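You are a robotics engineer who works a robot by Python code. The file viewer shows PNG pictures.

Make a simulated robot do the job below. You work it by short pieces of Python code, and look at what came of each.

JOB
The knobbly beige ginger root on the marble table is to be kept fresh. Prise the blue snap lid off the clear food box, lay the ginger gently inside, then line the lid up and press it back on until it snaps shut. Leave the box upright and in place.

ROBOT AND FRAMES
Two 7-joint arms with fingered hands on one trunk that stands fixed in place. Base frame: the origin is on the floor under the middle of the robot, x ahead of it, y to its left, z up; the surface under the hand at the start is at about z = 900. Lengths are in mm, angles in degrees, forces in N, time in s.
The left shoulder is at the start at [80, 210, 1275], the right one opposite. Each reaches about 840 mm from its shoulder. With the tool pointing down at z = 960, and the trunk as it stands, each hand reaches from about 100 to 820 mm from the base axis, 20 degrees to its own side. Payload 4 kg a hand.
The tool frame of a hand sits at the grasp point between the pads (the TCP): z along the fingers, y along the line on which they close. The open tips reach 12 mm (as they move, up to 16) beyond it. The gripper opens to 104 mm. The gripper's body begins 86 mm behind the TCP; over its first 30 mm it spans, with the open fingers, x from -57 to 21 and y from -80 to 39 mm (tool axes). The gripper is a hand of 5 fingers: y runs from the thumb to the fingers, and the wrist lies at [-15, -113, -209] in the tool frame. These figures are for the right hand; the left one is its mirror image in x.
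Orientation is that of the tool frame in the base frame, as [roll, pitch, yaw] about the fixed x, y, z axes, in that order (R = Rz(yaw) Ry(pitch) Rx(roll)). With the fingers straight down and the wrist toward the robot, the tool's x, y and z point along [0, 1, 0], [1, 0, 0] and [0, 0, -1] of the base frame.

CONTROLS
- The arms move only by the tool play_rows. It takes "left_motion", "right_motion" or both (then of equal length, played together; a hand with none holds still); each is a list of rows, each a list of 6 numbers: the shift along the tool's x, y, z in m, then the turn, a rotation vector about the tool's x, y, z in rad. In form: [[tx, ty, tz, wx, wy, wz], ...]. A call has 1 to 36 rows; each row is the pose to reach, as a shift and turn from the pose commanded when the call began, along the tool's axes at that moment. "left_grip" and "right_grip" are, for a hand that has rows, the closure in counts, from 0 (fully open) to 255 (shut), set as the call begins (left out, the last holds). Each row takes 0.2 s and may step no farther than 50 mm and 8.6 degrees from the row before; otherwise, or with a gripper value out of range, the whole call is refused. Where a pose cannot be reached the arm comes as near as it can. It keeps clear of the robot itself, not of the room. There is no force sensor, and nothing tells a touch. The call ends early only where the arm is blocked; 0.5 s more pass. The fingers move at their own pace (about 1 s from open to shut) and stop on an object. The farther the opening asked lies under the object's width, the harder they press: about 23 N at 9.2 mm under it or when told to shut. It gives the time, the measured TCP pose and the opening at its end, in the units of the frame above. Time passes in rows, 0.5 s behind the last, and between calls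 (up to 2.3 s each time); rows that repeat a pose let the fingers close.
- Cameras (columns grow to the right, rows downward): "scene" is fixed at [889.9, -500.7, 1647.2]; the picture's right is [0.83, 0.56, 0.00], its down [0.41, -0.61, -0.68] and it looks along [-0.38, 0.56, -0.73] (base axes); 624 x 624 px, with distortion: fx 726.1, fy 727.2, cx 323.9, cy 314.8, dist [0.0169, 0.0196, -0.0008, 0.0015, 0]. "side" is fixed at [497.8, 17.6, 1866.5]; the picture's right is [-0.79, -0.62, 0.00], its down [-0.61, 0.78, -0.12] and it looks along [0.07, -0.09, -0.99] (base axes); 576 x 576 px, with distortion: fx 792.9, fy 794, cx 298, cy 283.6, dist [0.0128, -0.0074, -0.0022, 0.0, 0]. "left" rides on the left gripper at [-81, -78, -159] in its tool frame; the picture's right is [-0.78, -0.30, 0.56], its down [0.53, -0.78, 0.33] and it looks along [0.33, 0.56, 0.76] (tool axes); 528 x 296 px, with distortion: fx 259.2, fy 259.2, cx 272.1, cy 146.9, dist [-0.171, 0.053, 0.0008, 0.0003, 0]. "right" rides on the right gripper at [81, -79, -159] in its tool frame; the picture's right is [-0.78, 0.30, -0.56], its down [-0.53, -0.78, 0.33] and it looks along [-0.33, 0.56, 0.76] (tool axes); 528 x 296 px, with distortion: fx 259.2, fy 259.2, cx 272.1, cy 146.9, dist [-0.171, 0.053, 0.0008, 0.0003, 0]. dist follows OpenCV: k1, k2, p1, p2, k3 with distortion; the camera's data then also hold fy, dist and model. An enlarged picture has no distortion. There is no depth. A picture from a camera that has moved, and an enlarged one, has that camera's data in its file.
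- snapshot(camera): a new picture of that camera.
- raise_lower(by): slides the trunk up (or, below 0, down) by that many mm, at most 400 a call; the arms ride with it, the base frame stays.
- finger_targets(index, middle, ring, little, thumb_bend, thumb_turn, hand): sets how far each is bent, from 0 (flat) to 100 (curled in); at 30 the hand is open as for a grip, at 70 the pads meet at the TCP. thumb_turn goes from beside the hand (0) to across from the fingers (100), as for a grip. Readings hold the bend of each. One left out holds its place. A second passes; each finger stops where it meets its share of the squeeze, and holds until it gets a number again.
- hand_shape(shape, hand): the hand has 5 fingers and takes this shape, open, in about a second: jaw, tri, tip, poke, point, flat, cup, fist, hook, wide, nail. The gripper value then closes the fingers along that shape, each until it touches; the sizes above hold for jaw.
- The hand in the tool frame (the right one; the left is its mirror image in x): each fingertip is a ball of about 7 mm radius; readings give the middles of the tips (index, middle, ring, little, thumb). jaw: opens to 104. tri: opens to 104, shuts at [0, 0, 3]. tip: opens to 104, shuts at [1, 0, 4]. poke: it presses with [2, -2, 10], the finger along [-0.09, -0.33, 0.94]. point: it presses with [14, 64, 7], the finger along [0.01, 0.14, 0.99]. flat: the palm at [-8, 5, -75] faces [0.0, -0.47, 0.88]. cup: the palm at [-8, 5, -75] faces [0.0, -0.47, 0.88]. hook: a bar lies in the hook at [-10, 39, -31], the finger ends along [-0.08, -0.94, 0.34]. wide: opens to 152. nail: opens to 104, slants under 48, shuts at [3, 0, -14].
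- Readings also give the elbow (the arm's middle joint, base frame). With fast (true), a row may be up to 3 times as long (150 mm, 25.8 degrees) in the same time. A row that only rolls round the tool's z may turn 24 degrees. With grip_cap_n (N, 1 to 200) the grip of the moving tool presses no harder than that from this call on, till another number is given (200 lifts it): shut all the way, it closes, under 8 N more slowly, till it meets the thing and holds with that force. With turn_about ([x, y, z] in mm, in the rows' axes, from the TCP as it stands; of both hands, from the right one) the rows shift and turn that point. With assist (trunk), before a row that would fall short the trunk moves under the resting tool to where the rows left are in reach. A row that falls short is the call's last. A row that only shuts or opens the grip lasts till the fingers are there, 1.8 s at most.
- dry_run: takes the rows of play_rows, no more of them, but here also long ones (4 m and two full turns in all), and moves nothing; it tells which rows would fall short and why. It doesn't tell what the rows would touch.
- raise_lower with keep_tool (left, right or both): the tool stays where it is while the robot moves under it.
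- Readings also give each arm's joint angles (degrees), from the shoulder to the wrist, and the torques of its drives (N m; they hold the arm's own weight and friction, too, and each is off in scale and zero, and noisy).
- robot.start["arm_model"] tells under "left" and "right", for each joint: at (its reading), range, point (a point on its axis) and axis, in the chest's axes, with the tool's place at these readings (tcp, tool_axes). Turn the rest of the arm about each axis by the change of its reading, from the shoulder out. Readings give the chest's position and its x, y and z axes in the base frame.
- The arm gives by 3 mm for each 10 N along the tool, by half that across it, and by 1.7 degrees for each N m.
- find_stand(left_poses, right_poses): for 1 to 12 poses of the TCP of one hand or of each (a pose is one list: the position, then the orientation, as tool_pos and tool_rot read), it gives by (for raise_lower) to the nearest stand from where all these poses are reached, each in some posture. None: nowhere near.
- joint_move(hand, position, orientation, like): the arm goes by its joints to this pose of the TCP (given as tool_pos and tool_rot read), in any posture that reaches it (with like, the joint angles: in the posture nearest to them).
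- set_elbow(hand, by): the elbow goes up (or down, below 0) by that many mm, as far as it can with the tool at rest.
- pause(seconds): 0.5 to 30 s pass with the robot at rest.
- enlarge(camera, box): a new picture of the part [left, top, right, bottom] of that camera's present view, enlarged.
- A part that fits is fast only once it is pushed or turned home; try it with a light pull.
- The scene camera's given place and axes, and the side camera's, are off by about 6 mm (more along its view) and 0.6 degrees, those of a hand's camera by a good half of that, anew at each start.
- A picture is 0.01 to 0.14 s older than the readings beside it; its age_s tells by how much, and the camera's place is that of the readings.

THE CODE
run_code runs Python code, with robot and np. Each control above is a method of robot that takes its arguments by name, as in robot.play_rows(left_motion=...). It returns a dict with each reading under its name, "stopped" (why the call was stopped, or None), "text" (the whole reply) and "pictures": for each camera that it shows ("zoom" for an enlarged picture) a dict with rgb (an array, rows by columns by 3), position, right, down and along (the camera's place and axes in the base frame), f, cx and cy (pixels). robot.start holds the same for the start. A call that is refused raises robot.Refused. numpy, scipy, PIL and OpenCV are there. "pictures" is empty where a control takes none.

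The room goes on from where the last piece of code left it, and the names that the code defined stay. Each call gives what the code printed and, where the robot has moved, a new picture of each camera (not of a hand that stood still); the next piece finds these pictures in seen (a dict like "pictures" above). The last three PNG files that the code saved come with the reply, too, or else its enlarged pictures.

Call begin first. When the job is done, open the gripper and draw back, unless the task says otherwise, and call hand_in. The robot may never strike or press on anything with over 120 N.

Request:
begin()

```text
The code runs in /workdir/runs/start0.
clock: 0.0
left_tool_pos: [571.4, 174.6, 1235.7]
left_tool_rot: [-180.0, -0.1, 89.9]
left_width: 103.8
left_shape: jaw
left_bend: [30.0, 30.0, 30.0, 30.0, 30.0, 97.0]
left_fingertips: [[-6.4, 58.5, 3.5], [11.4, 58.7, 3.7], [28.7, 60.2, 0.0], [42.8, 57.6, -19.1], [-0.7, -59.4, 2.4]]
left_joint angles: [27.4, 83.8, -42.7, 85.6, 47.5, -107.7, 33.8]
left_joint torques: [-0.55, 11.89, 2.8, 0.21, -0.31, 0.78, 0.11]
left_elbow: [335.2, 361.4, 1230.0]
right_tool_pos: [520.9, -281.2, 1231.7]
right_tool_rot: [-179.8, 0.0, 90.0]
right_width: 103.5
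right_shape: jaw
right_bend: [30.0, 30.0, 30.0, 30.0, 30.0, 97.0]
right_fingertips: [[6.5, 57.6, 3.4], [-11.1, 58.9, 4.3], [-28.4, 59.0, 0.5], [-42.6, 56.4, -18.2], [-0.3, -58.9, 2.2]]
right_joint angles: [49.3, 82.7, -43.1, 95.3, 60.9, -105.8, 27.4]
right_joint torques: [0.07, 14.41, 7.08, -0.07, -0.58, 0.54, 0.14]
right_elbow: [262.8, -441.9, 1219.0]
trunk travel left (down, up): [-650.0, 190.0]
chest position: [3.9, -0.5, 1275.1]
chest axes: [[1.0, 0.0, -0.003], [0.0, 1.0, 0.0004], [0.003, -0.0004, 1.0]]
at 0 s; pictures: scene, right, left, side
```

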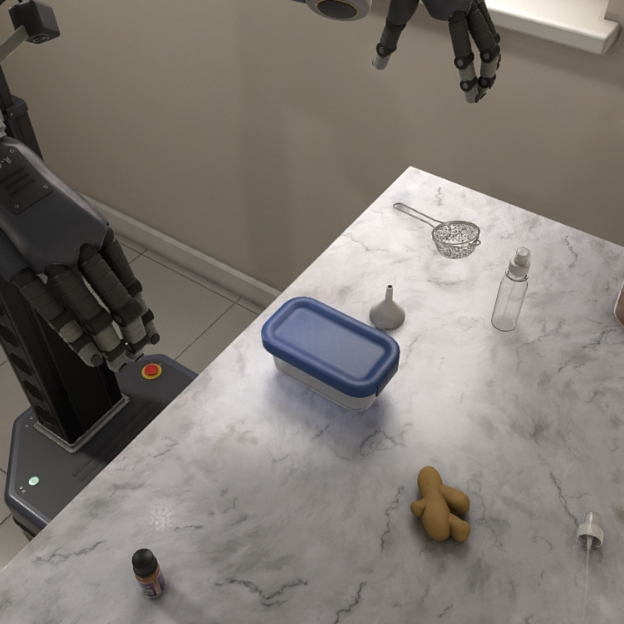

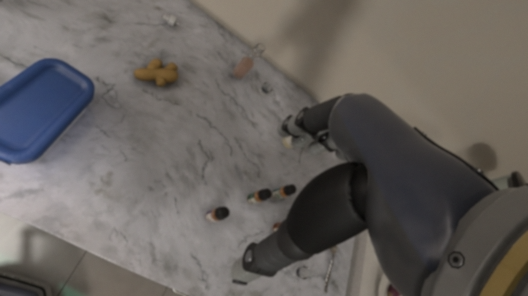

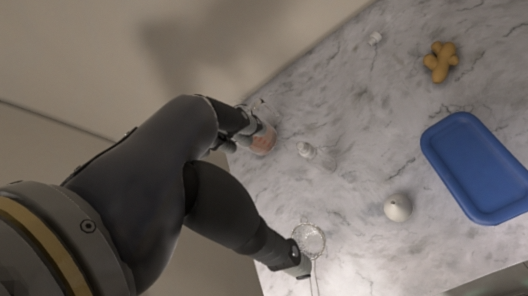

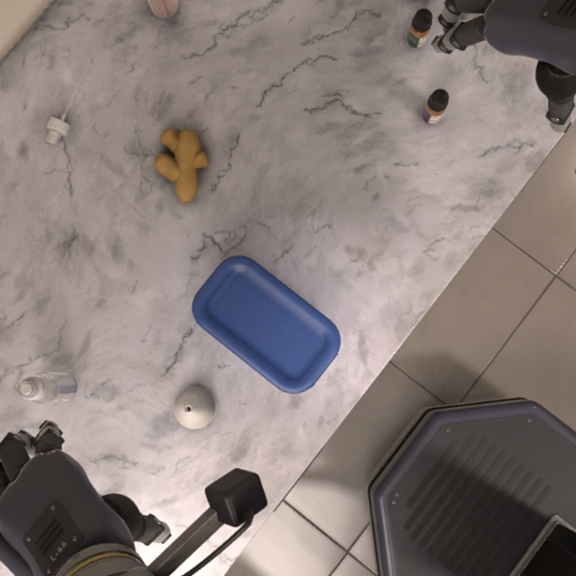

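```python
import numpy as np, cv2
from PIL import Image
print(robot.start.keys())
print(robot.start['arm_model'])
a=robot.enlarge(camera='scene', box=[245,270,415,440])
b=robot.enlarge(camera='side', box=[176,235,356,415])
c=robot.enlarge(camera='side', box=[130,115,235,220])
for r in (a,b,c):
    p=r['pictures']['zoom']
    print({k:(v if k!='rgb' else v.shape) for k,v in p.items()})
for k,p in robot.start['pictures'].items():
    print(k,{k:(v if k!='rgb' else v.shape) for k,v in p.items()})
```

```text
dict_keys(['stopped', 'text', 'clock', 'left_tool_pos', 'left_tool_rot', 'left_width', 'left_shape', 'left_bend', 'left_fingertips', 'left_joint angles', 'left_joint torques', 'left_elbow', 'right_tool_pos', 'right_tool_rot', 'right_width', 'right_shape', 'right_bend', 'right_fingertips', 'right_joint angles', 'right_joint torques', 'right_elbow', 'trunk travel left (down, up)', 'chest position', 'chest axes', 'pictures', 'arm_model'])
{'left': {'at': [27.4, 83.75, -42.74, 85.62, 47.5, -107.68, 33.78], 'range': [[-107.0, 107.0], [-66.0, 124.0], [-147.0, 147.0], [2.0, 147.0], [-164.0, 164.0], [-115.0, 115.0], [-172.0, 172.0]], 'point': [[75.9, 210.5, 70.3], [76.1, 210.5, 0.3], [155.6, 251.6, -9.3], [333.4, 359.0, -46.3], [359.3, 298.2, 26.2], [450.6, 190.3, 173.3], [492.9, 190.3, 117.6]], 'axis': [[-0.003, 0.0004, 1.0], [0.4602, -0.8878, 0.0017], [-0.8829, -0.4574, 0.1063], [0.2744, -0.6863, -0.6736], [-0.4474, 0.5289, -0.7212], [-0.4421, -0.8317, -0.3357], [-0.6048, 0.0, 0.7964]], 'slides': [False, False, False, False, False, False, False], 'tcp': [564.8, 175.3, -35.5], 'tool_axes': [[-0.0007, 1.0, -0.0006], [1.0, 0.0007, 0.0037], [0.0037, -0.0006, -1.0]]}, 'right': {'at': [49.33, 82.68, -43.08, 95.3, 60.89, -105.82, 27.38], 'range': [[-107.0, 107.0], [-66.0, 124.0], [-147.0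, 147.0], [2.0, 147.0], [-164.0, 164.0], [-115.0, 115.0], [-172.0, 172.0]], 'point': [[75.9, -209.5, 70.4], [76.1, -209.5, 0.4], [134.3, -277.2, -10.9], [258.6, -442.7, -51.7], [294.1, -385.9, 20.0], [399.0, -295.6, 169.8], [441.4, -295.6, 114.2]], 'axis': [[0.003, -0.0004, -1.0], [-0.7585, -0.6517, -0.0021], [0.6468, -0.7523, -0.1252], [-0.4993, -0.5418, 0.6761], [0.5143, 0.4427, 0.7345], [0.3662, -0.8878, 0.2786], [0.6059, 0.0003, -0.7955]], 'slides': [False, False, False, False, False, False, False], 'tcp': [513.5, -280.6, -38.8], 'tool_axes': [[-0.0005, 1.0, 0.0], [1.0, 0.0005, 0.0052], [0.0052, 0.0, -1.0]]}}
{'position': array([ 889.9, -500.7, 1647.2]), 'right': array([0.8253, 0.5648, 0.    ]), 'down': array([ 0.4142, -0.6053, -0.6798]), 'along': array([-0.3839,  0.561 , -0.7334]), 'f': 2665.5, 'cx': 289.9, 'cy': 164.5, 'age_s': 0.119, 'rgb': (624, 624, 3)}
{'position': array([ 497.8,   17.6, 1866.5]), 'right': array([-0.7863, -0.6179,  0.    ]), 'down': array([-0.6134,  0.7806, -0.1203]), 'along': array([ 0.0744, -0.0946, -0.9927]), 'f': 2537.3, 'cx': 390.2, 'cy': 155.4, 'age_s': 0.114, 'rgb': (576, 576, 3)}
{'position': array([ 497.8,   17.6, 1866.5]), 'right': array([-0.7863, -0.6179,  0.    ]), 'down': array([-0.6134,  0.7806, -0.1203]), 'along': array([ 0.0744, -0.0946, -0.9927]), 'f': 4351.1, 'cx': 920.9, 'cy': 922.7, 'age_s': 0.114, 'rgb': (576, 576, 3)}
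scene {'position': array([ 889.9, -500.7, 1647.2]), 'right': array([0.8253, 0.5648, 0.    ]), 'down': array([ 0.4142, -0.6053, -0.6798]), 'along': array([-0.3839,  0.561 , -0.7334]), 'f': 726.1, 'cx': 323.9, 'cy': 314.8, 'fy': 727.2, 'dist': array([ 0.0169,  0.0196, -0.0008,  0.0015,  0.    ]), 'model': 'radial', 'age_s': 0.119, 'rgb': (624, 624, 3)}
right {'position': array([ 442.5, -200.8, 1392. ]), 'right': array([ 0.2953, -0.7776,  0.5551]), 'down': array([-0.7781, -0.5329, -0.3326]), 'along': array([ 0.5545, -0.3338, -0.7624]), 'f': 259.2, 'cx': 272.1, 'cy': 146.9, 'fy': 259.2, 'dist': array([-0.171 ,  0.053 ,  0.0008,  0.0003,  0.    ]), 'model': 'radial', 'age_s': 0.026, 'rgb': (296, 528, 3)}
left {'position': array([ 495.3,   93.6, 1395.9]), 'right': array([-0.2977, -0.7759, -0.5561]), 'down': array([-0.7775,  0.5351, -0.3304]), 'along': array([ 0.554 ,  0.334 , -0.7626]), 'f': 259.2, 'cx': 272.1, 'cy': 146.9, 'fy': 259.2, 'dist': array([-0.171 ,  0.053 ,  0.0008,  0.0003,  0.    ]), 'model': 'radial', 'age_s': 0.036, 'rgb': (296, 528, 3)}
side {'position': array([ 497.8,   17.6, 1866.5]), 'right': array([-0.7863, -0.6179,  0.    ]), 'down': array([-0.6134,  0.7806, -0.1203]), 'along': array([ 0.0744, -0.0946, -0.9927]), 'f': 792.9, 'cx': 298.0, 'cy': 283.6, 'fy': 794.0, 'dist': array([ 0.0128, -0.0074, -0.0022,  0.    ,  0.    ]), 'model': 'radial', 'age_s': 0.114, 'rgb': (576, 576, 3)}
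at 0 s; pictures: 002_zoom.png, 003_zoom.png, 004_zoom.png
```

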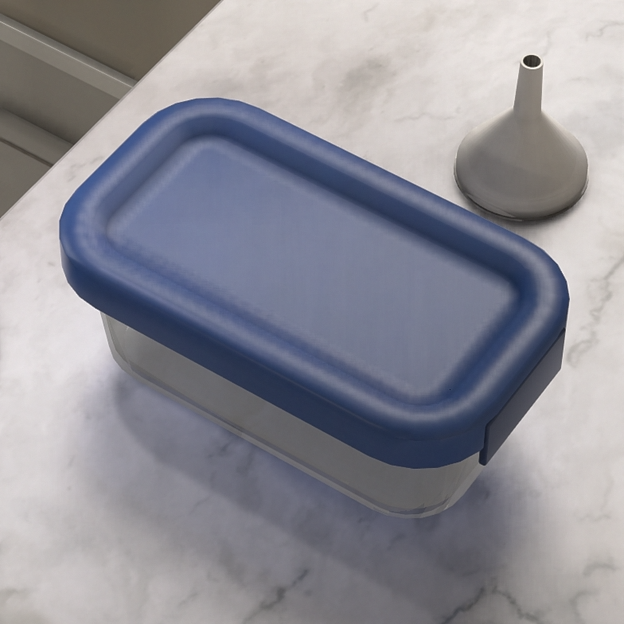

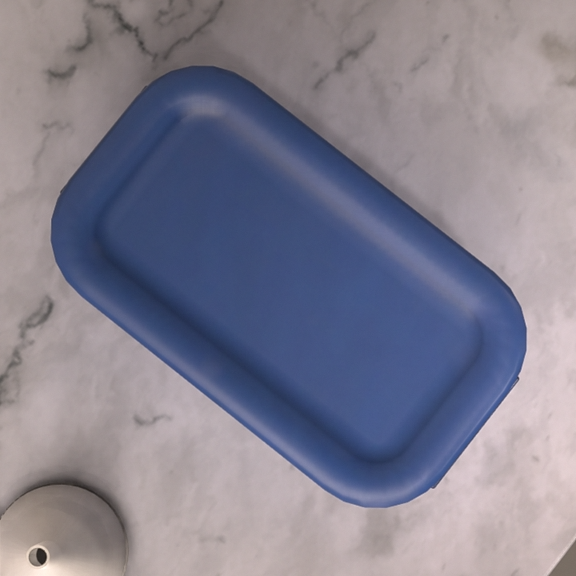

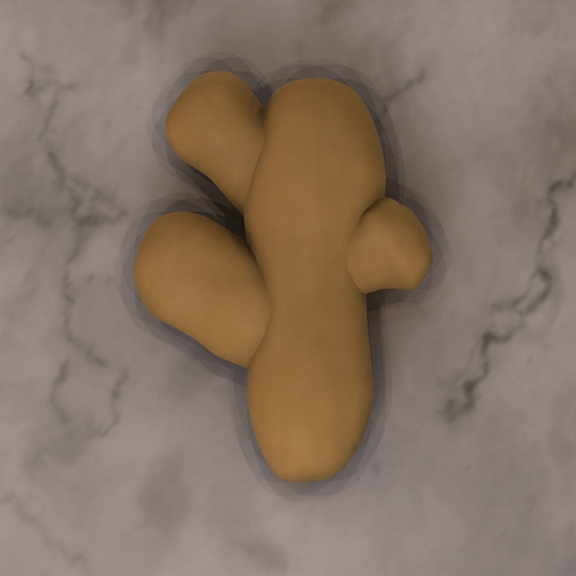

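```python
from scipy.spatial.transform import Rotation as Rot
def ray(p,u,v):
    fx=p['f']; fy=p.get('fy',fx)
    if 'dist' in p and p['dist'] is not None:
        K=np.array([[fx,0,p['cx']],[0,fy,p['cy']],[0,0,1.]])
        xy=cv2.undistortPointsIter(np.array([[[u,v]]],float),K,np.array(p['dist'],float),None,None,(cv2.TERM_CRITERIA_COUNT|cv2.TERM_CRITERIA_EPS,100,1e-9))[0,0]
    else:
        xy=np.array([(u-p['cx'])/fx,(v-p['cy'])/fy])
    d=np.array(p['along'])+xy[0]*np.array(p['right'])+xy[1]*np.array(p['down'])
    return np.array(p['position'],float), d/np.linalg.norm(d)
def onz(p,u,v,z):
    o,d=ray(p,u,v); return o+d*(z-o[2])/d[2]
def proj(p,X):
    X=np.atleast_2d(np.array(X,float))-np.array(p['position'])
    c=np.stack([X@p['right'],X@p['down'],X@p['along']],1)
    fx=p['f']; fy=p.get('fy',fx)
    K=np.array([[fx,0,p['cx']],[0,fy,p['cy']],[0,0,1.]])
    dist=np.array(p['dist'],float) if 'dist' in p and p['dist'] is not None else np.zeros(5)
    uv,_=cv2.projectPoints(c.reshape(-1,1,3),np.zeros(3),np.zeros(3),K,dist)
    return uv.reshape(-1,2)
def tri(*obs):
    A=np.zeros((3,3));bb=np.zeros(3);R=[]
    for p,u,v in obs:
        o,d=ray(p,u,v); M=np.eye(3)-np.outer(d,d); A+=M; bb+=M@o; R.append((o,M))
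    X=np.linalg.solve(A,bb)
    return X,[round(float(np.linalg.norm(M@(X-o))),2) for o,M in R]
Z=lambda r:r['pictures']['zoom']
pa,pb,pc=Z(a),Z(b),Z(c)
print('funnel top',tri((pa,531,61),(pb,38,555)))
print('flap corner',tri((pa,566,328),(pb,62,192)))
print('flap corner',tri((pa,487,427),(pb,146,86)))
d=robot.enlarge(camera='scene', box=[345,335,415,415])
e=robot.enlarge(camera='scene', box=[250,305,330,395])
f=robot.enlarge(camera='scene', box=[390,450,495,555])
```

```text
funnel top (array([574.46021641, 119.02056803, 959.07304418]), [1.6, 1.6])
flap corner (array([649.27676719,  14.12335927, 962.59413496]), [0.66, 0.66])
flap corner (array([649.31829781, -34.76154571, 961.83029488]), [1.26, 1.26])
at 0 s; pictures: 005_zoom.png, 006_zoom.png, 007_zoom.png
```

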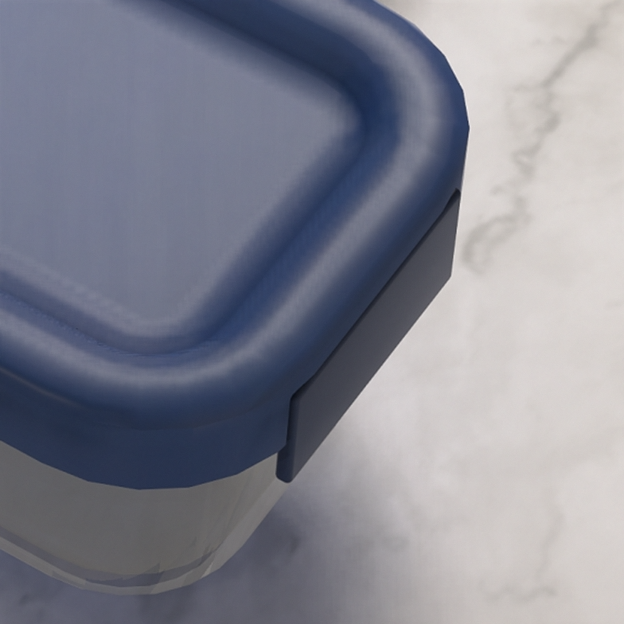

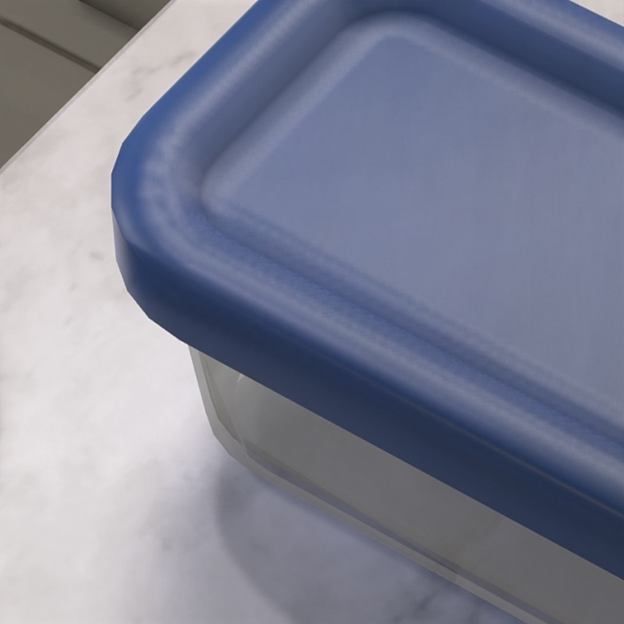

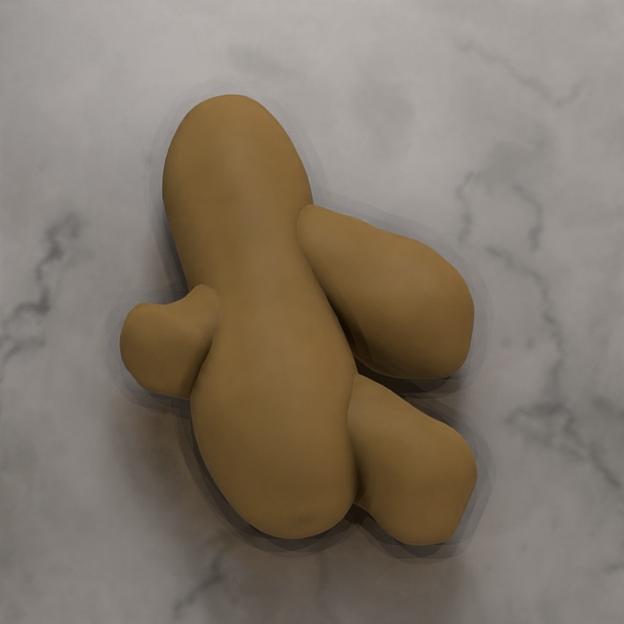

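```python
pd_,pe,pf=Z(d),Z(e),Z(f)
print('marble',tri((pf,65,222),(pc,458,405)))
print('marble',tri((pf,522,415),(pc,100,210)))
print('ginger tip',tri((pf,235,105),(pc,305,478)))
print('ginger knob',tri((pf,205,288),(pc,352,258)))
print('flap top',tri((pd_,458,190),(pb,62,192)), tri((pd_,293,397),(pb,146,86)))
# flap bottom assuming vertical
def onx(p,u,v,ax,val):
    o,d=ray(p,u,v); return o+d*(val-o[ax])/d[ax]
print('flap bottom',onx(pd_,290,482,0,649.3),onx(pd_,451,276,0,649.3))
for z in (955,962):
    print(z,[np.round(onz(pb,u,v,z),1) for u,v in [(62,192),(146,86),(519,377),(434,488),(75,290),(330,493),(250,82),(500,278)]])
# lid mask and rect
im=pb['rgb'].astype(int); m=((im[...,2]-im[...,0])>25).astype(np.uint8)
cs,_=cv2.findContours(m,cv2.RETR_EXTERNAL,cv2.CHAIN_APPROX_NONE); cc=max(cs,key=cv2.contourArea)[:,0]
P=np.array([onz(pb,u,v,960) for u,v in cc[::2]])
print(cv2.minAreaRect(P[:,:2].astype(np.float32)))
for uv in [(102,312),(110,345),(128,372),(250,443),(385,512),(410,518),(450,503),(476,465)]:
    print(uv,np.round(onz(pa,*uv,900),1))
for uv in [(100,310),(240,388),(370,458)]:
    print('skirt',np.round(onx(pa,*uv,1,-60),1))
for uv in [(305,481),(315,80),(135,270),(167,125),(432,255),(248,400),(372,400),(385,170),(250,190)]:
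    print('ginger',uv,np.round(onz(pc,*uv,912),1))
```

```text
marble (array([ 725.03355581, -102.71791971,  902.1307641 ]), [0.58, 0.58])
marble (array([816.61841507, -88.35400816, 901.72422443]), [1.88, 1.88])
ginger tip (array([740.45790965, -66.94952131, 910.19021171]), [0.43, 0.43])
ginger knob (array([ 758.69715882, -111.62063926,  924.72450324]), [1.13, 1.13])
flap top (array([649.02229583,  13.9655273 , 962.71246205]), [0.94, 0.94]) (array([649.16056122, -34.72373204, 962.67600449]), [1.28, 1.28])
flap bottom [649.3        -36.21674455 942.80730605] [649.3         12.38979399 942.93926439]
955 [array([651.1,  14.5, 955. ]), array([651.5, -34.4, 955. ]), array([480.5, -34.9, 955. ]), array([480.1,  14.9, 955. ]), array([625.1,  39.1, 955. ]), array([508.1,  39.2, 955. ]), array([622.7, -58.9, 955. ]), array([507.6, -58.7, 955. ])]
962 [array([649.9,  14.5, 962. ]), array([650.3, -34. , 962. ]), array([480.6, -34.5, 962. ]), array([480.2,  15. , 962. ]), array([624.1,  38.9, 962. ]), array([508.1,  39.1, 962. ]), array([621.8, -58.3, 962. ]), array([507.5, -58.1, 962. ])]
((565.4356689453125, -9.542137145996094), (98.00157928466797, 170.30728149414062), 89.98046875)
(102, 312) [483.7 -28.1 900. ]
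(110, 345) [495.4 -38.7 900. ]
(128, 372) [508.1 -45.  900. ]
(250, 443) [562.  -46.2 900. ]
(385, 512) [616.8 -44.2 900. ]
(410, 518) [625.2 -41.5 900. ]
(450, 503) [633.1 -28.5 900. ]
(476, 465) [632.   -9.8 900. ]
skirt [510.3 -60.  951. ]
skirt [568.3 -60.  950.1]
skirt [619.7 -60.  950.6]
ginger (305, 481) [739.2 -66.5 912. ]
ginger (315, 80) [ 795.8 -139.7  912. ]
ginger (135, 270) [799.9 -80.4 912. ]
ginger (167, 125) [ 815.5 -110.9  912. ]
ginger (432, 255) [ 749.5 -124.4  912. ]
ginger (248, 400) [760.9 -73.  912. ]
ginger (372, 400) [739.1 -90.1 912. ]
ginger (385, 170) [ 770.2 -133.2  912. ]
ginger (250, 190) [ 791.2 -110.8  912. ]
at 0 s; pictures: none, as the robot has not moved
```

```python
S=robot.start['pictures']
for uv in [(226,575),(390,360),(495,228),(570,128)]:
    print('edge side',np.round(onz(S['side'],*uv,901),1))
for uv in [(0,568),(200,374),(411,167),(624,246)]:
    print('edge scene',np.round(onz(S['scene'],*uv,901),1))
for n,uv in dict(bottle=(62,387),b1=(433,115),b2=(416,40),pump=(57,130),funnel=(195,407)).items():
    print(n,np.round(onz(S['side'],*uv,905),1))
def R_of(rpy): return Rot.from_euler('xyz',rpy,degrees=True).as_matrix()
def rpy_of(R): return [float(x) for x in Rot.from_matrix(R).as_euler('xyz',degrees=True)]
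def Ryz(y,z):
    z=np.array(z,float);z/=np.linalg.norm(z);y=np.array(y,float);y-=z*(y@z);y/=np.linalg.norm(y)
    return np.stack([np.cross(y,z),y,z],1)
def Rhold(th):
    t=np.radians(th); return Ryz([0,1,0],[np.cos(t),0,-np.sin(t)])
RL=Ryz([0,-1,0],[0,0,-1])
for th in (10,20,30):
    r=robot.find_stand(right_poses=[[535,-9.5,920]+rpy_of(Rhold(th)),[450,-9.5,950]+rpy_of(Rhold(th))],left_poses=[[560,-9.5,960]+rpy_of(RL),[560,100,1100]+rpy_of(RL)])
    print(th,r['text'])
```

```text
edge side [423.8 248.7 901. ]
edge side [424.8 -70.  901. ]
edge side [ 421.4 -279.1  901. ]
edge side [ 423.1 -438.9  901. ]
edge scene [ 422.5 -423.4  901. ]
edge scene [ 425.4 -107.8  901. ]
edge scene [427.3 440.8 901. ]
edge scene [796.7 446.7 901. ]
bottle [715.5 199.7 905. ]
b1 [ 568.1 -345.2  905. ]
b2 [ 643.9 -409.8  905. ]
pump [925.3 -39.6 905. ]
funnel [575.  119.4 905. ]
10 by: 0.0
20 by: 0.0
30 by: 0.0
at 0 s; pictures: scene, side
```

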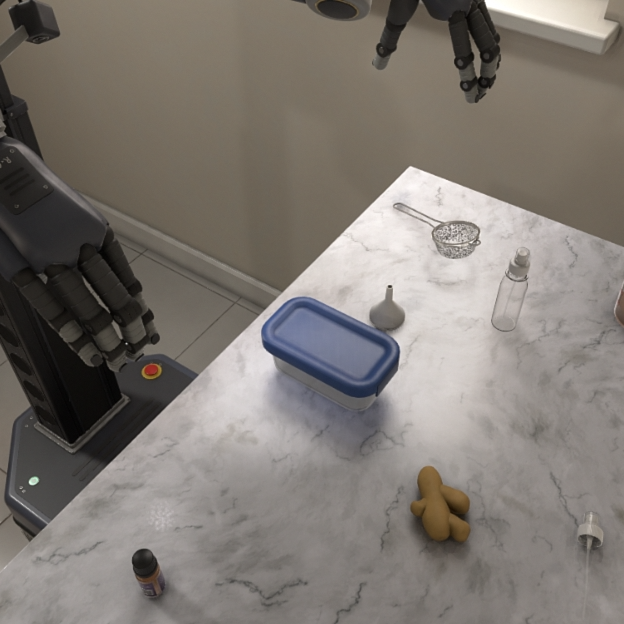

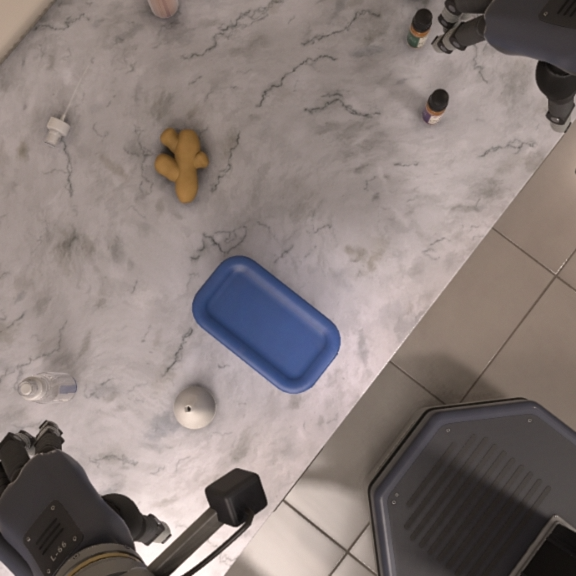

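```python
AM=robot.start['arm_model']
last=robot.start
cmd={h:[np.array(last[h+'_tool_pos'],float),R_of(last[h+'_tool_rot'])] for h in ('left','right')}
def fk(h,q):
    m=AM[h]; T=np.eye(4); pts=[]
    for i in range(7):
        ax=np.array(m['axis'][i],float); ax/=np.linalg.norm(ax); p=np.array(m['point'][i],float)
        pts.append((T@np.r_[p,1])[:3])
        Ri=Rot.from_rotvec(ax*np.radians(q[i]-m['at'][i])).as_matrix()
        Ti=np.eye(4);Ti[:3,:3]=Ri;Ti[:3,3]=p-Ri@p
        T=T@Ti
    off=np.array(last['chest position'])
    return (T@np.r_[m['tcp'],1])[:3]+off, T[:3,:3]@np.array(m['tool_axes']).T, np.array(pts)+off
def rows_to(h,way,step=25,dstep=6,n=None):
    p0,R0=cmd[h]; p,R=p0,R0; rows=[]
    for (p1,R1) in way:
        p1=np.array(p1,float); R1=R if R1 is None else R1
        rv=Rot.from_matrix(R.T@R1).as_rotvec()
        k=n or max(1,int(np.ceil(max(np.linalg.norm(p1-p)/step,np.degrees(np.linalg.norm(rv))/dstep))))
        for i in range(1,k+1):
            pi=p+(p1-p)*i/k; Ri=R@Rot.from_rotvec(rv*i/k).as_matrix()
            rows.append([float(x) for x in np.r_[R0.T@(pi-p0)/1000,Rot.from_matrix(R0.T@Ri).as_rotvec()]])
        p,R=p1,R1
    return rows,[p,R]
def show(r,hs=('left','right')):
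    global last
    if 'left_tool_pos' in r: last=r
    print('t',r.get('clock'),'stopped',r.get('stopped'),'chest',r.get('chest position'))
    for h in hs:
        pe=np.array(r[h+'_tool_pos'])-cmd[h][0]
        re=np.degrees(Rot.from_matrix(R_of(r[h+'_tool_rot'])@cmd[h][1].T).as_rotvec())
        print(h,r[h+'_tool_pos'],r[h+'_tool_rot'],'err',np.round(pe,1),np.round(re,1),'w',r[h+'_width'],'bend',r[h+'_bend'])
        print('    q',r[h+'_joint angles'],'tau',r[h+'_joint torques'],'elbow',r[h+'_elbow'])
def sync(h,r=None):
    r=r or last
    cmd[h]=[np.array(r[h+'_tool_pos'],float),R_of(r[h+'_tool_rot'])]
def go(h,way,step=25,dstep=6,grip=None,n=None,hold=0,quiet=False,**kw):
    global last
    rows,end=rows_to(h,way,step,dstep,n)
    rows+= [rows[-1]]*hold
    a={h+'_motion':rows}
    if grip is not None: a[h+'_grip']=grip
    r=robot.play_rows(**a,**kw)
    cmd[h]=end; last=r
    if not quiet or r['stopped']: show(r,(h,))
    if r['stopped']: print(r['text']); sync(h,r); raise RuntimeError('stopped')
    return r
def dry(h,way,step=50,dstep=8.5):
    rows,end=rows_to(h,way,step,dstep)
    r=robot.dry_run(**{h+'_motion':rows}); print(len(rows),r['text']); return r
def tips(h,r=None):
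    r=r or last
    return np.array(r[h+'_tool_pos'])+np.array(r[h+'_fingertips'])@R_of(r[h+'_tool_rot']).T
RR=Ryz([0,1,0],[0,0,-1])
dry('right',[([520,-150,1150],RR),([460,-60,1080],Rhold(20)),([440,-9.5,950],Rhold(20)),([535,-9.5,920],Rhold(20))])
dry('left',[([560,100,1150],RL),([560,-9.5,1050],RL),([560,-9.5,960],RL)])
```

```text
25 every row is in reach
right fingertips at the last pose, as now bent (base frame): [[536.0, 49.0, 915.0], [542.0, 50.0, 931.0], [544.0, 50.0, 948.0], [531.0, 48.0, 969.0], [537.0, -68.0, 921.0]]
16 every row is in reach
left fingertips at the last pose, as now bent (base frame): [[554.0, -68.0, 958.0], [571.0, -69.0, 957.0], [588.0, -70.0, 961.0], [603.0, -67.0, 980.0], [559.0, 49.0, 959.0]]
at 0 s; pictures: scene, side
```

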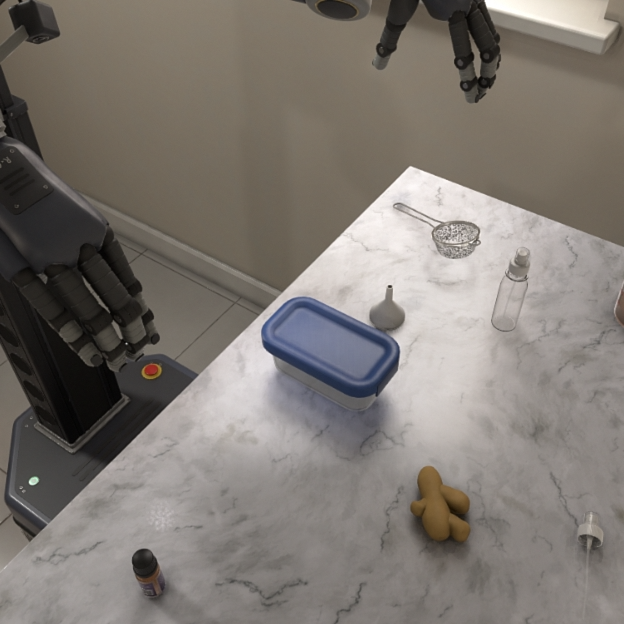

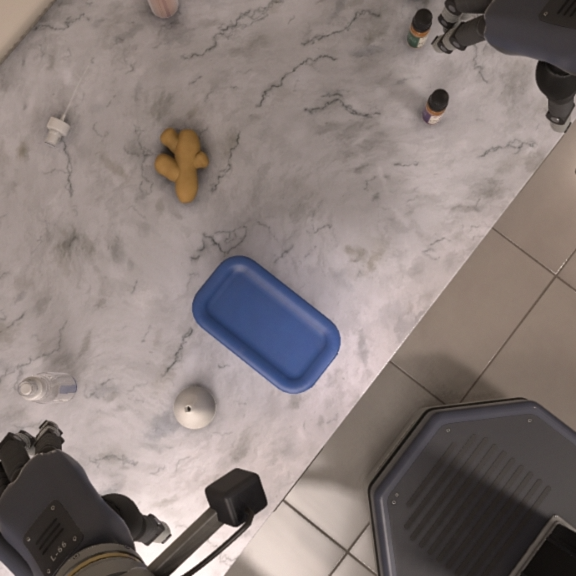

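```python
r=go('right',[([520,-150,1150],RR),([460,-40,1060],Rhold(20))],step=30,dstep=7)
print(tips('right').round(1))
print(fk('right',r['right_joint angles']))
z1=robot.enlarge(camera='scene', box=[80,130,380,430])
z2=robot.enlarge(camera='side', box=[270,200,570,500])
```

```text
t 6.1 stopped None chest [2.6, -0.0, 1275.0]
right [458.5, -39.1, 1060.4] [179.7, 70.1, 180.0] err [-1.5  0.9  0.4] [ 0.1 -0.1  0.3] w 104.0 bend [30.0, 30.0, 30.0, 30.0, 30.0, 97.0]
    q [85.1, 22.1, -114.1, 127.0, 19.4, -41.4, -74.9] tau [0.01, 1.72, 3.11, 6.41, -0.16, 0.89, 0.21] elbow [72.2, -333.2, 1002.0]
[[ 459.2   18.5 1053.2]
 [ 466.    19.8 1069.5]
 [ 468.3   19.9 1087. ]
 [ 455.6   17.2 1106.8]
 [ 461.   -98.  1059.8]]
(array([ 456.57865787,  -40.12051748, 1064.24485799]), array([[-0.33459624, -0.00120063,  0.94237445],
       [ 0.00109859,  1.00001166,  0.00166413],
       [-0.94236108,  0.0015921 , -0.33459629]]), array([[  78.5       , -209.5       , 1345.4       ],
       [  78.71825312, -209.49943633, 1275.40005453],
       [  81.86474577, -243.23146243, 1192.03057571],
       [  71.68363341, -331.13629017, 1000.52478934],
       [ 125.88293277, -274.01036418, 1059.06062904],
       [ 264.53475861, -153.84987335, 1148.14074824],
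       [ 317.13855444, -111.70297166, 1129.55044587]]))
at 6 s; pictures: scene, right, side, 016_zoom.png, 017_zoom.png
```

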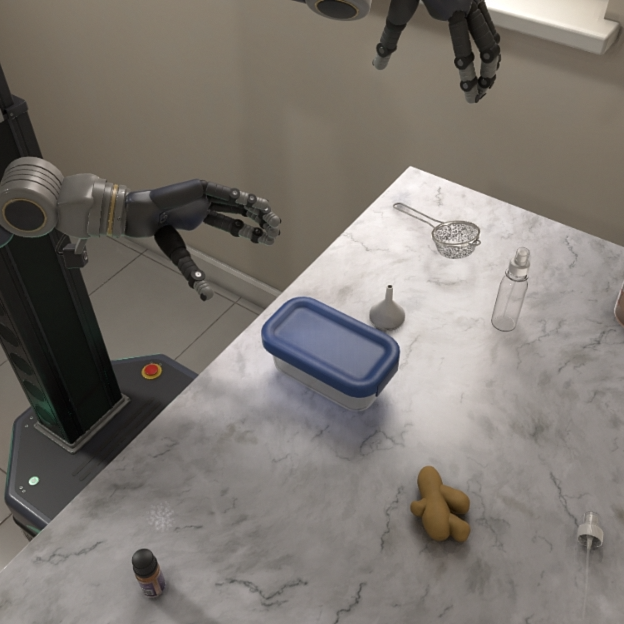

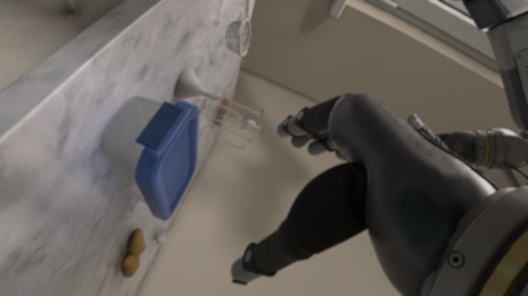

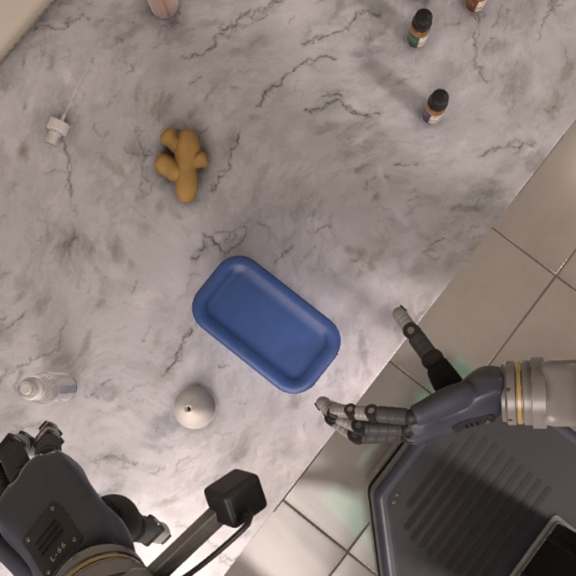

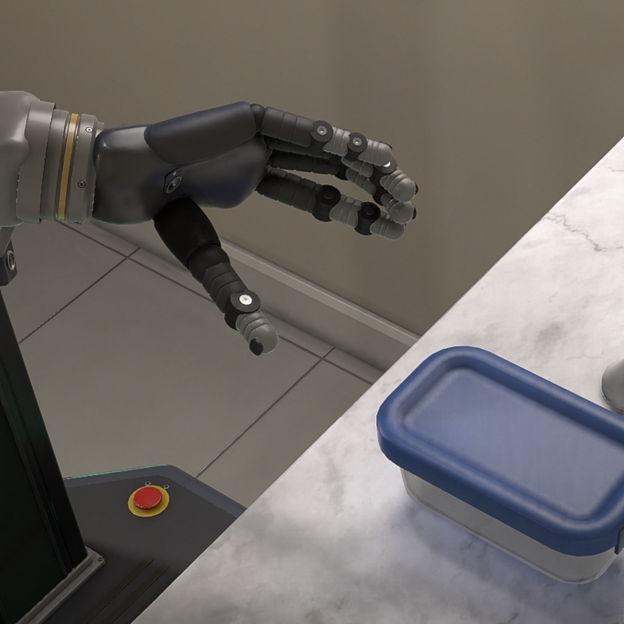

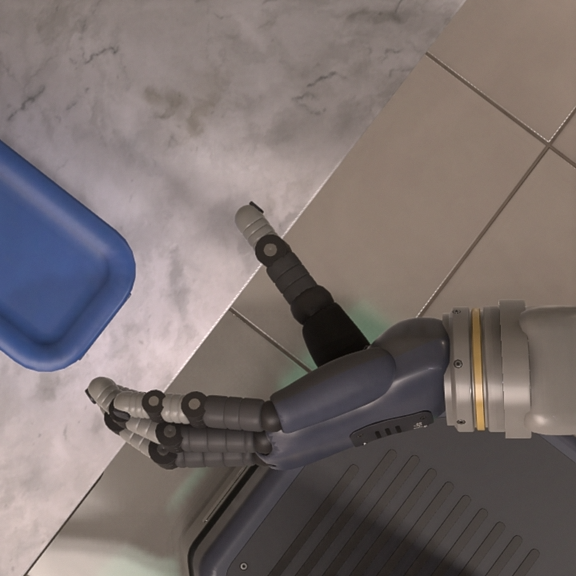

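```python
p1,p2=Z(z1),Z(z2)
T=tips('right')
print(proj(p1,T).round(0)); print(proj(p2,T).round(0))
Rm=R_of(last['right_tool_rot']); pm=np.array(last['right_tool_pos'])
for n,(A,B) in dict(thumbtip=((262,338),(249,218)),thumbIP=((243,306),(269,250)),thumbMP=((208,258),(313,305)),thumbbase=((180,215),(340,355)),littletip=((404,189),(102,390)),littleDIP=((355,145),(153,403)),littlePIP=((321,135),(194,406)),littleMCP=((256,117),(270,413))).items():
    X,e=tri((p1,*A),(p2,*B)); print(n,X.round(1),e,((X-pm)@Rm).round(1))
z3=robot.enlarge(camera='right', box=[80,60,240,230])
```

```text
[[402. 233.]
 [411. 215.]
 [413. 193.]
 [391. 161.]
 [274. 343.]]
[[110. 392.]
 [ 99. 386.]
 [ 97. 385.]
 [121. 397.]
 [243. 216.]]
thumbtip [ 456.4  -99.8 1062.6] [1.75, 1.75] [ -1.4 -60.7  -3. ]
thumbIP [ 438.1  -92.1 1070.5] [2.23, 2.23] [ -2.6 -52.9 -22.9]
thumbMP [ 404.4  -81.7 1080.8] [1.64, 1.64] [ -0.7 -42.3 -58. ]
thumbbase [ 378.1  -70.3 1090.8] [3.81, 3.81] [ -1.3 -30.7 -86.1]
littletip [ 463.7   19.6 1088.4] [1.21, 1.21] [-28.1  58.7  -4.3]
littleDIP [ 440.8    8.4 1117.1] [2.22, 2.22] [-47.3  47.7 -35.7]
littlePIP [ 425.3   -2.3 1124.1] [1.76, 1.76] [-48.6  37.1 -52.7]
littleMCP [ 396.3  -21.6 1136.1] [1.68, 1.68] [-50.   18.  -84.2]
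at 6 s; pictures: 019_zoom.png
```

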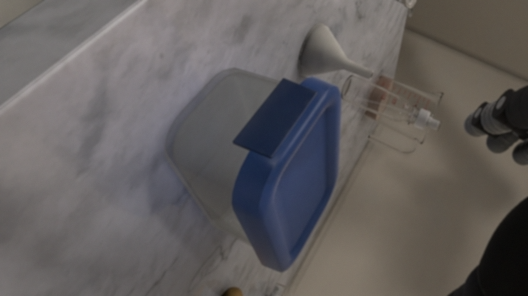

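```python
calib=[]  # (camera, pic, uv, X)
calib+= [('scene',p1,(262,338),T[4]),('side',p2,(249,218),T[4]),('scene',p1,(404,189),T[2]),('side',p2,(102,390),T[2])]
r=go('right',[([430,-7,1000],Rhold(18)),([435,-7,950],Rhold(15))],step=20)
print(tips('right').round(1))
z1=robot.enlarge(camera='scene', box=[150,270,350,470])
z2=robot.enlarge(camera='side', box=[260,260,460,460])
z3=robot.enlarge(camera='right', box=[140,60,380,230])
```

```text
t 8.2 stopped None chest [2.5, -0.0, 1275.2]
right [434.7, -6.6, 951.7] [179.5, 75.0, 179.4] err [-0.3  0.4  1.7] [ 0.1 -0.  -0.1] w 104.0 bend [30.0, 30.0, 30.0, 30.0, 30.0, 97.0]
    q [99.1, 26.3, -147.1, 110.3, -37.5, -15.5, -27.9] tau [-0.2, 0.89, 3.43, 8.16, -0.26, 0.36, 0.18] elbow [44.9, -353.3, 1011.3]
[[436.4  51.  944.7]
 [441.8  52.3 961.4]
 [442.7  52.3 979.1]
 [428.3  49.7 997.7]
 [436.8 -65.5 951.3]]
at 8 s; pictures: scene, right, side, 021_zoom.png, 022_zoom.png, 023_zoom.png
```

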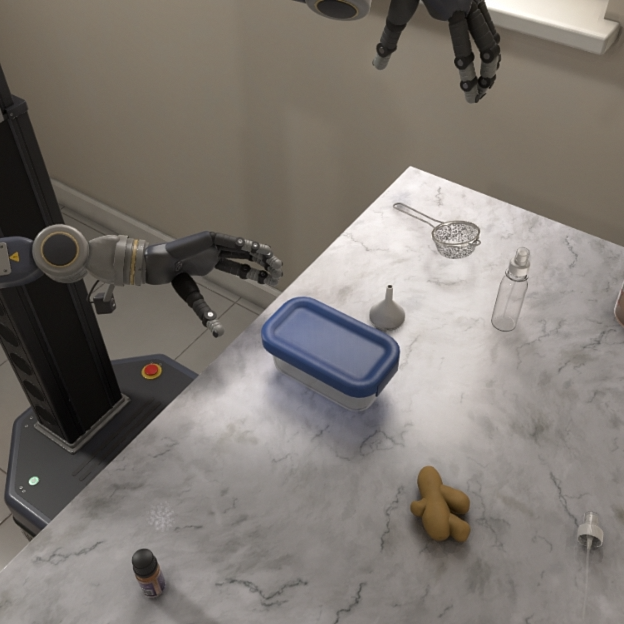

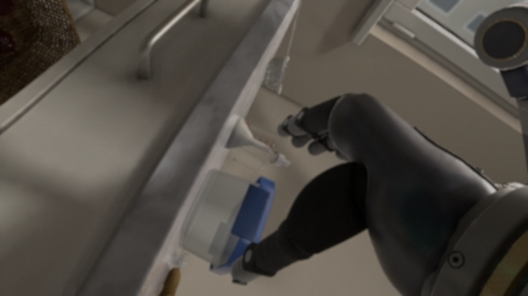

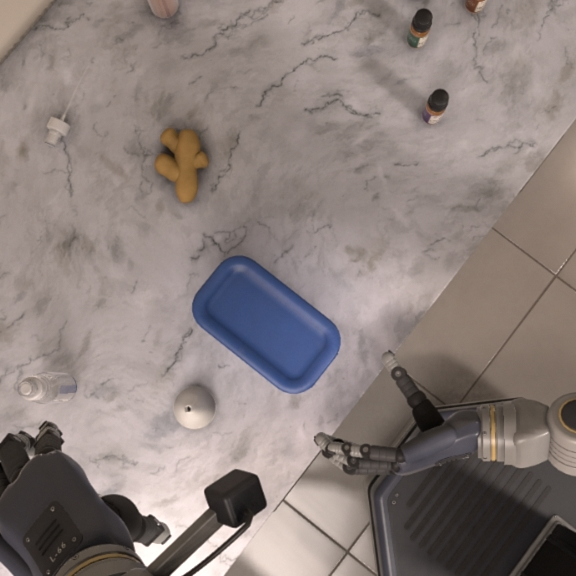

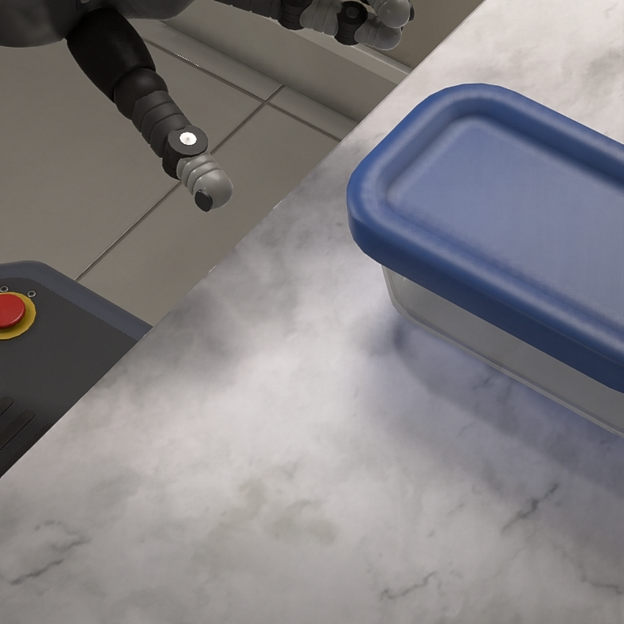

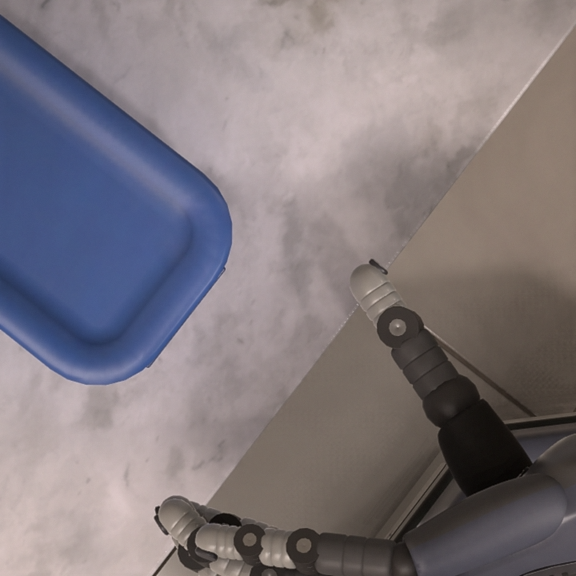

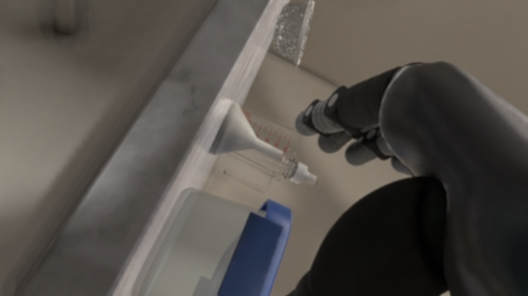

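```python
def rect(p,origin,ex,ey,w,h,s=4,name=None,grid=10):
    # plane picture: pixel (i,j) -> origin+ex*i/s+ey*j/s
    ii,jj=np.meshgrid(np.arange(int(w*s)),np.arange(int(h*s)))
    X=np.array(origin,float)+ii[...,None]/s*np.array(ex,float)+jj[...,None]/s*np.array(ey,float)
    uv=proj(p,X.reshape(-1,3)).reshape(ii.shape+(2,)).astype(np.float32)
    im=cv2.remap(np.ascontiguousarray(p['rgb']),uv[...,0],uv[...,1],cv2.INTER_CUBIC)
    im=np.clip(im.astype(float)*1.4,0,255).astype(np.uint8)
    if grid:
        o=np.array(origin,float)
        for k in range(0,int(w),grid):
            cv2.line(im,(int(k*s),0),(int(k*s),8),(255,255,0),1)
            if k%(2*grid)==0: cv2.putText(im,'%d'%((o+np.array(ex)*k)@np.abs(ex)),(int(k*s),20),0,0.4,(255,255,0),1)
        for k in range(0,int(h),grid):
            cv2.line(im,(0,int(k*s)),(8,int(k*s)),(255,255,0),1)
            cv2.putText(im,'%d'%((o+np.array(ey)*k)@np.abs(ey)),(10,int(k*s)+4),0,0.4,(255,255,0),1)
    if name: Image.fromarray(im).save(name)
    return im
T=tips('right'); p1,p2=Z(z1),Z(z2)
print(proj(p1,T).round(0)); print(proj(p2,T).round(0))
X,e=tri((p1,212,187),(p2,368,282)); print(X,e,T[4])
calib+= [('scene',p1,(212,187),T[4]),('side',p2,(368,282),T[4])]
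z3=robot.enlarge(camera='right', box=[150,150,310,296])
rect(Z(z3),[505,60,990],[0,-1,0],[0,0,-1],140,110,s=6,name='r1.png')
rect(Z(z3),[484,60,990],[0,-1,0],[0,0,-1],140,110,s=6,name='r2.png')
```

```text
[[400.  40.]
 [410.  16.]
 [410. -13.]
 [377. -55.]
 [230. 194.]]
[[179. 507.]
 [167. 504.]
 [167. 506.]
 [203. 528.]
 [358. 275.]]
[430.78861304 -66.73562845 952.68935945] [1.75, 1.75] [436.78236912 -65.50359473 951.28736637]
at 8 s; pictures: r1.png, r2.png
```

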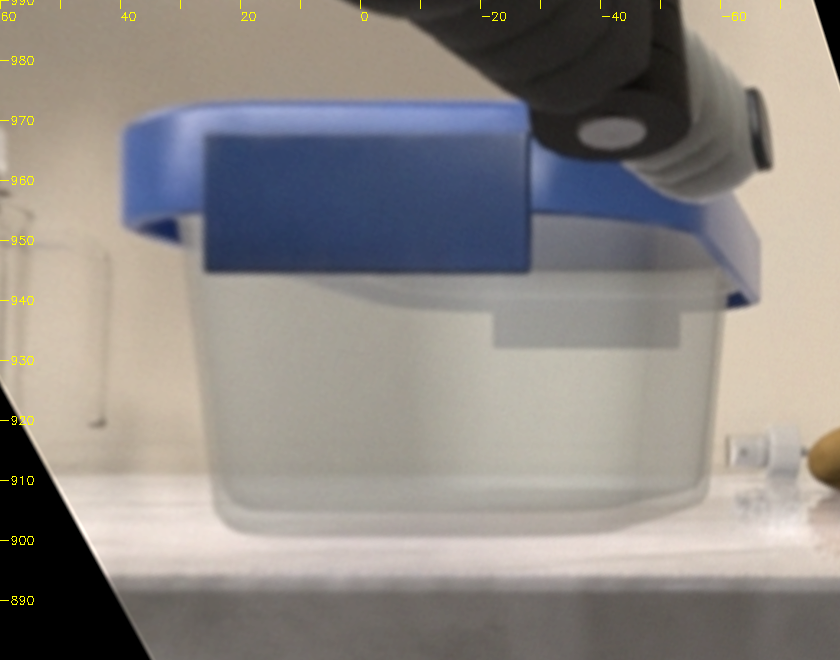

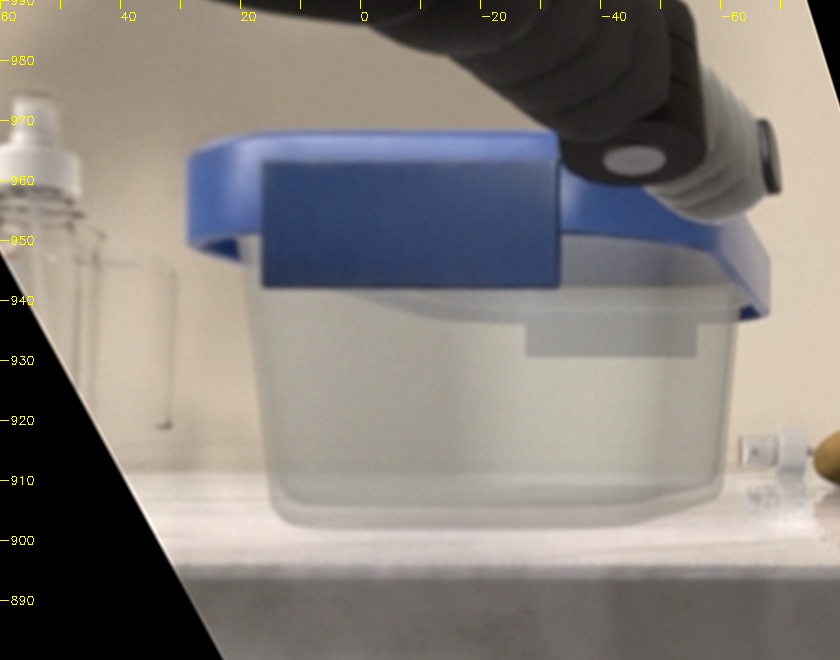

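```python
r=robot.set_elbow(hand='right',by=40); show(r,('right',))
r=robot.hand_shape(shape='tri',hand='right'); show(r,('right',)); print(r['right_fingertips'])
r=go('right',[(cmd['right'][0],None)],grip=71,hold=2); print(r['right_fingertips'])
z2=robot.enlarge(camera='side', box=[290,320,490,520])
z1=robot.enlarge(camera='scene', box=[120,190,320,390])
```

```text
t 9.5 stopped None chest [3.5, 1.1, 1275.4]
right [435.5, -7.0, 951.9] [179.5, 74.9, 179.5] err [0.5 0.  1.9] [ 0.1  0.1 -0. ] w 104.0 bend [30.0, 30.0, 30.0, 30.0, 30.0, 97.0]
    q [68.3, 40.2, -136.1, 110.3, -56.4, -31.9, 8.8] tau [0.05, 4.17, 4.73, 7.48, -1.05, -0.1, 0.18] elbow [145.8, -404.6, 1057.1]
t 10.4 stopped None chest [2.0, -1.3, 1275.3]
right [435.0, -7.1, 952.0] [179.5, 75.0, 179.4] err [ 0.  -0.1  2. ] [ 0.1 -0.  -0.1] w 102.1 bend [31.0, 30.0, 93.0, 92.0, 30.0, 97.0]
    q [68.5, 40.0, -136.2, 110.3, -56.4, -31.8, 8.7] tau [0.26, 4.05, 5.39, 7.01, -0.82, -0.18, 0.19] elbow [143.3, -405.4, 1052.3]
[[7.7, 57.8, 3.1], [-9.0, 58.1, 4.4], [-25.0, -7.1, -52.7], [-36.3, -8.9, -54.7], [-0.3, -58.9, 2.2]]
t 11.8 stopped None chest [2.0, -1.3, 1275.3]
right [435.4, -7.6, 952.5] [179.9, 75.0, 179.7] err [ 0.4 -0.6  2.5] [ 0.  -0.  -0.2] w 76.0 bend [41.0, 42.0, 95.0, 96.0, 41.0, 99.0]
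    q [68.5, 40.2, -136.1, 110.4, -56.2, -31.8, 8.6] tau [0.14, 3.77, 5.23, 6.6, -0.84, -0.18, 0.15] elbow [143.5, -406.8, 1056.0]
[[8.8, 45.3, 4.1], [-8.1, 44.4, 4.0], [-24.8, -7.1, -54.8], [-36.1, -8.1, -60.2], [0.5, -44.4, 3.1]]
at 12 s; pictures: scene, right, side, 029_zoom.png, 030_zoom.png
```

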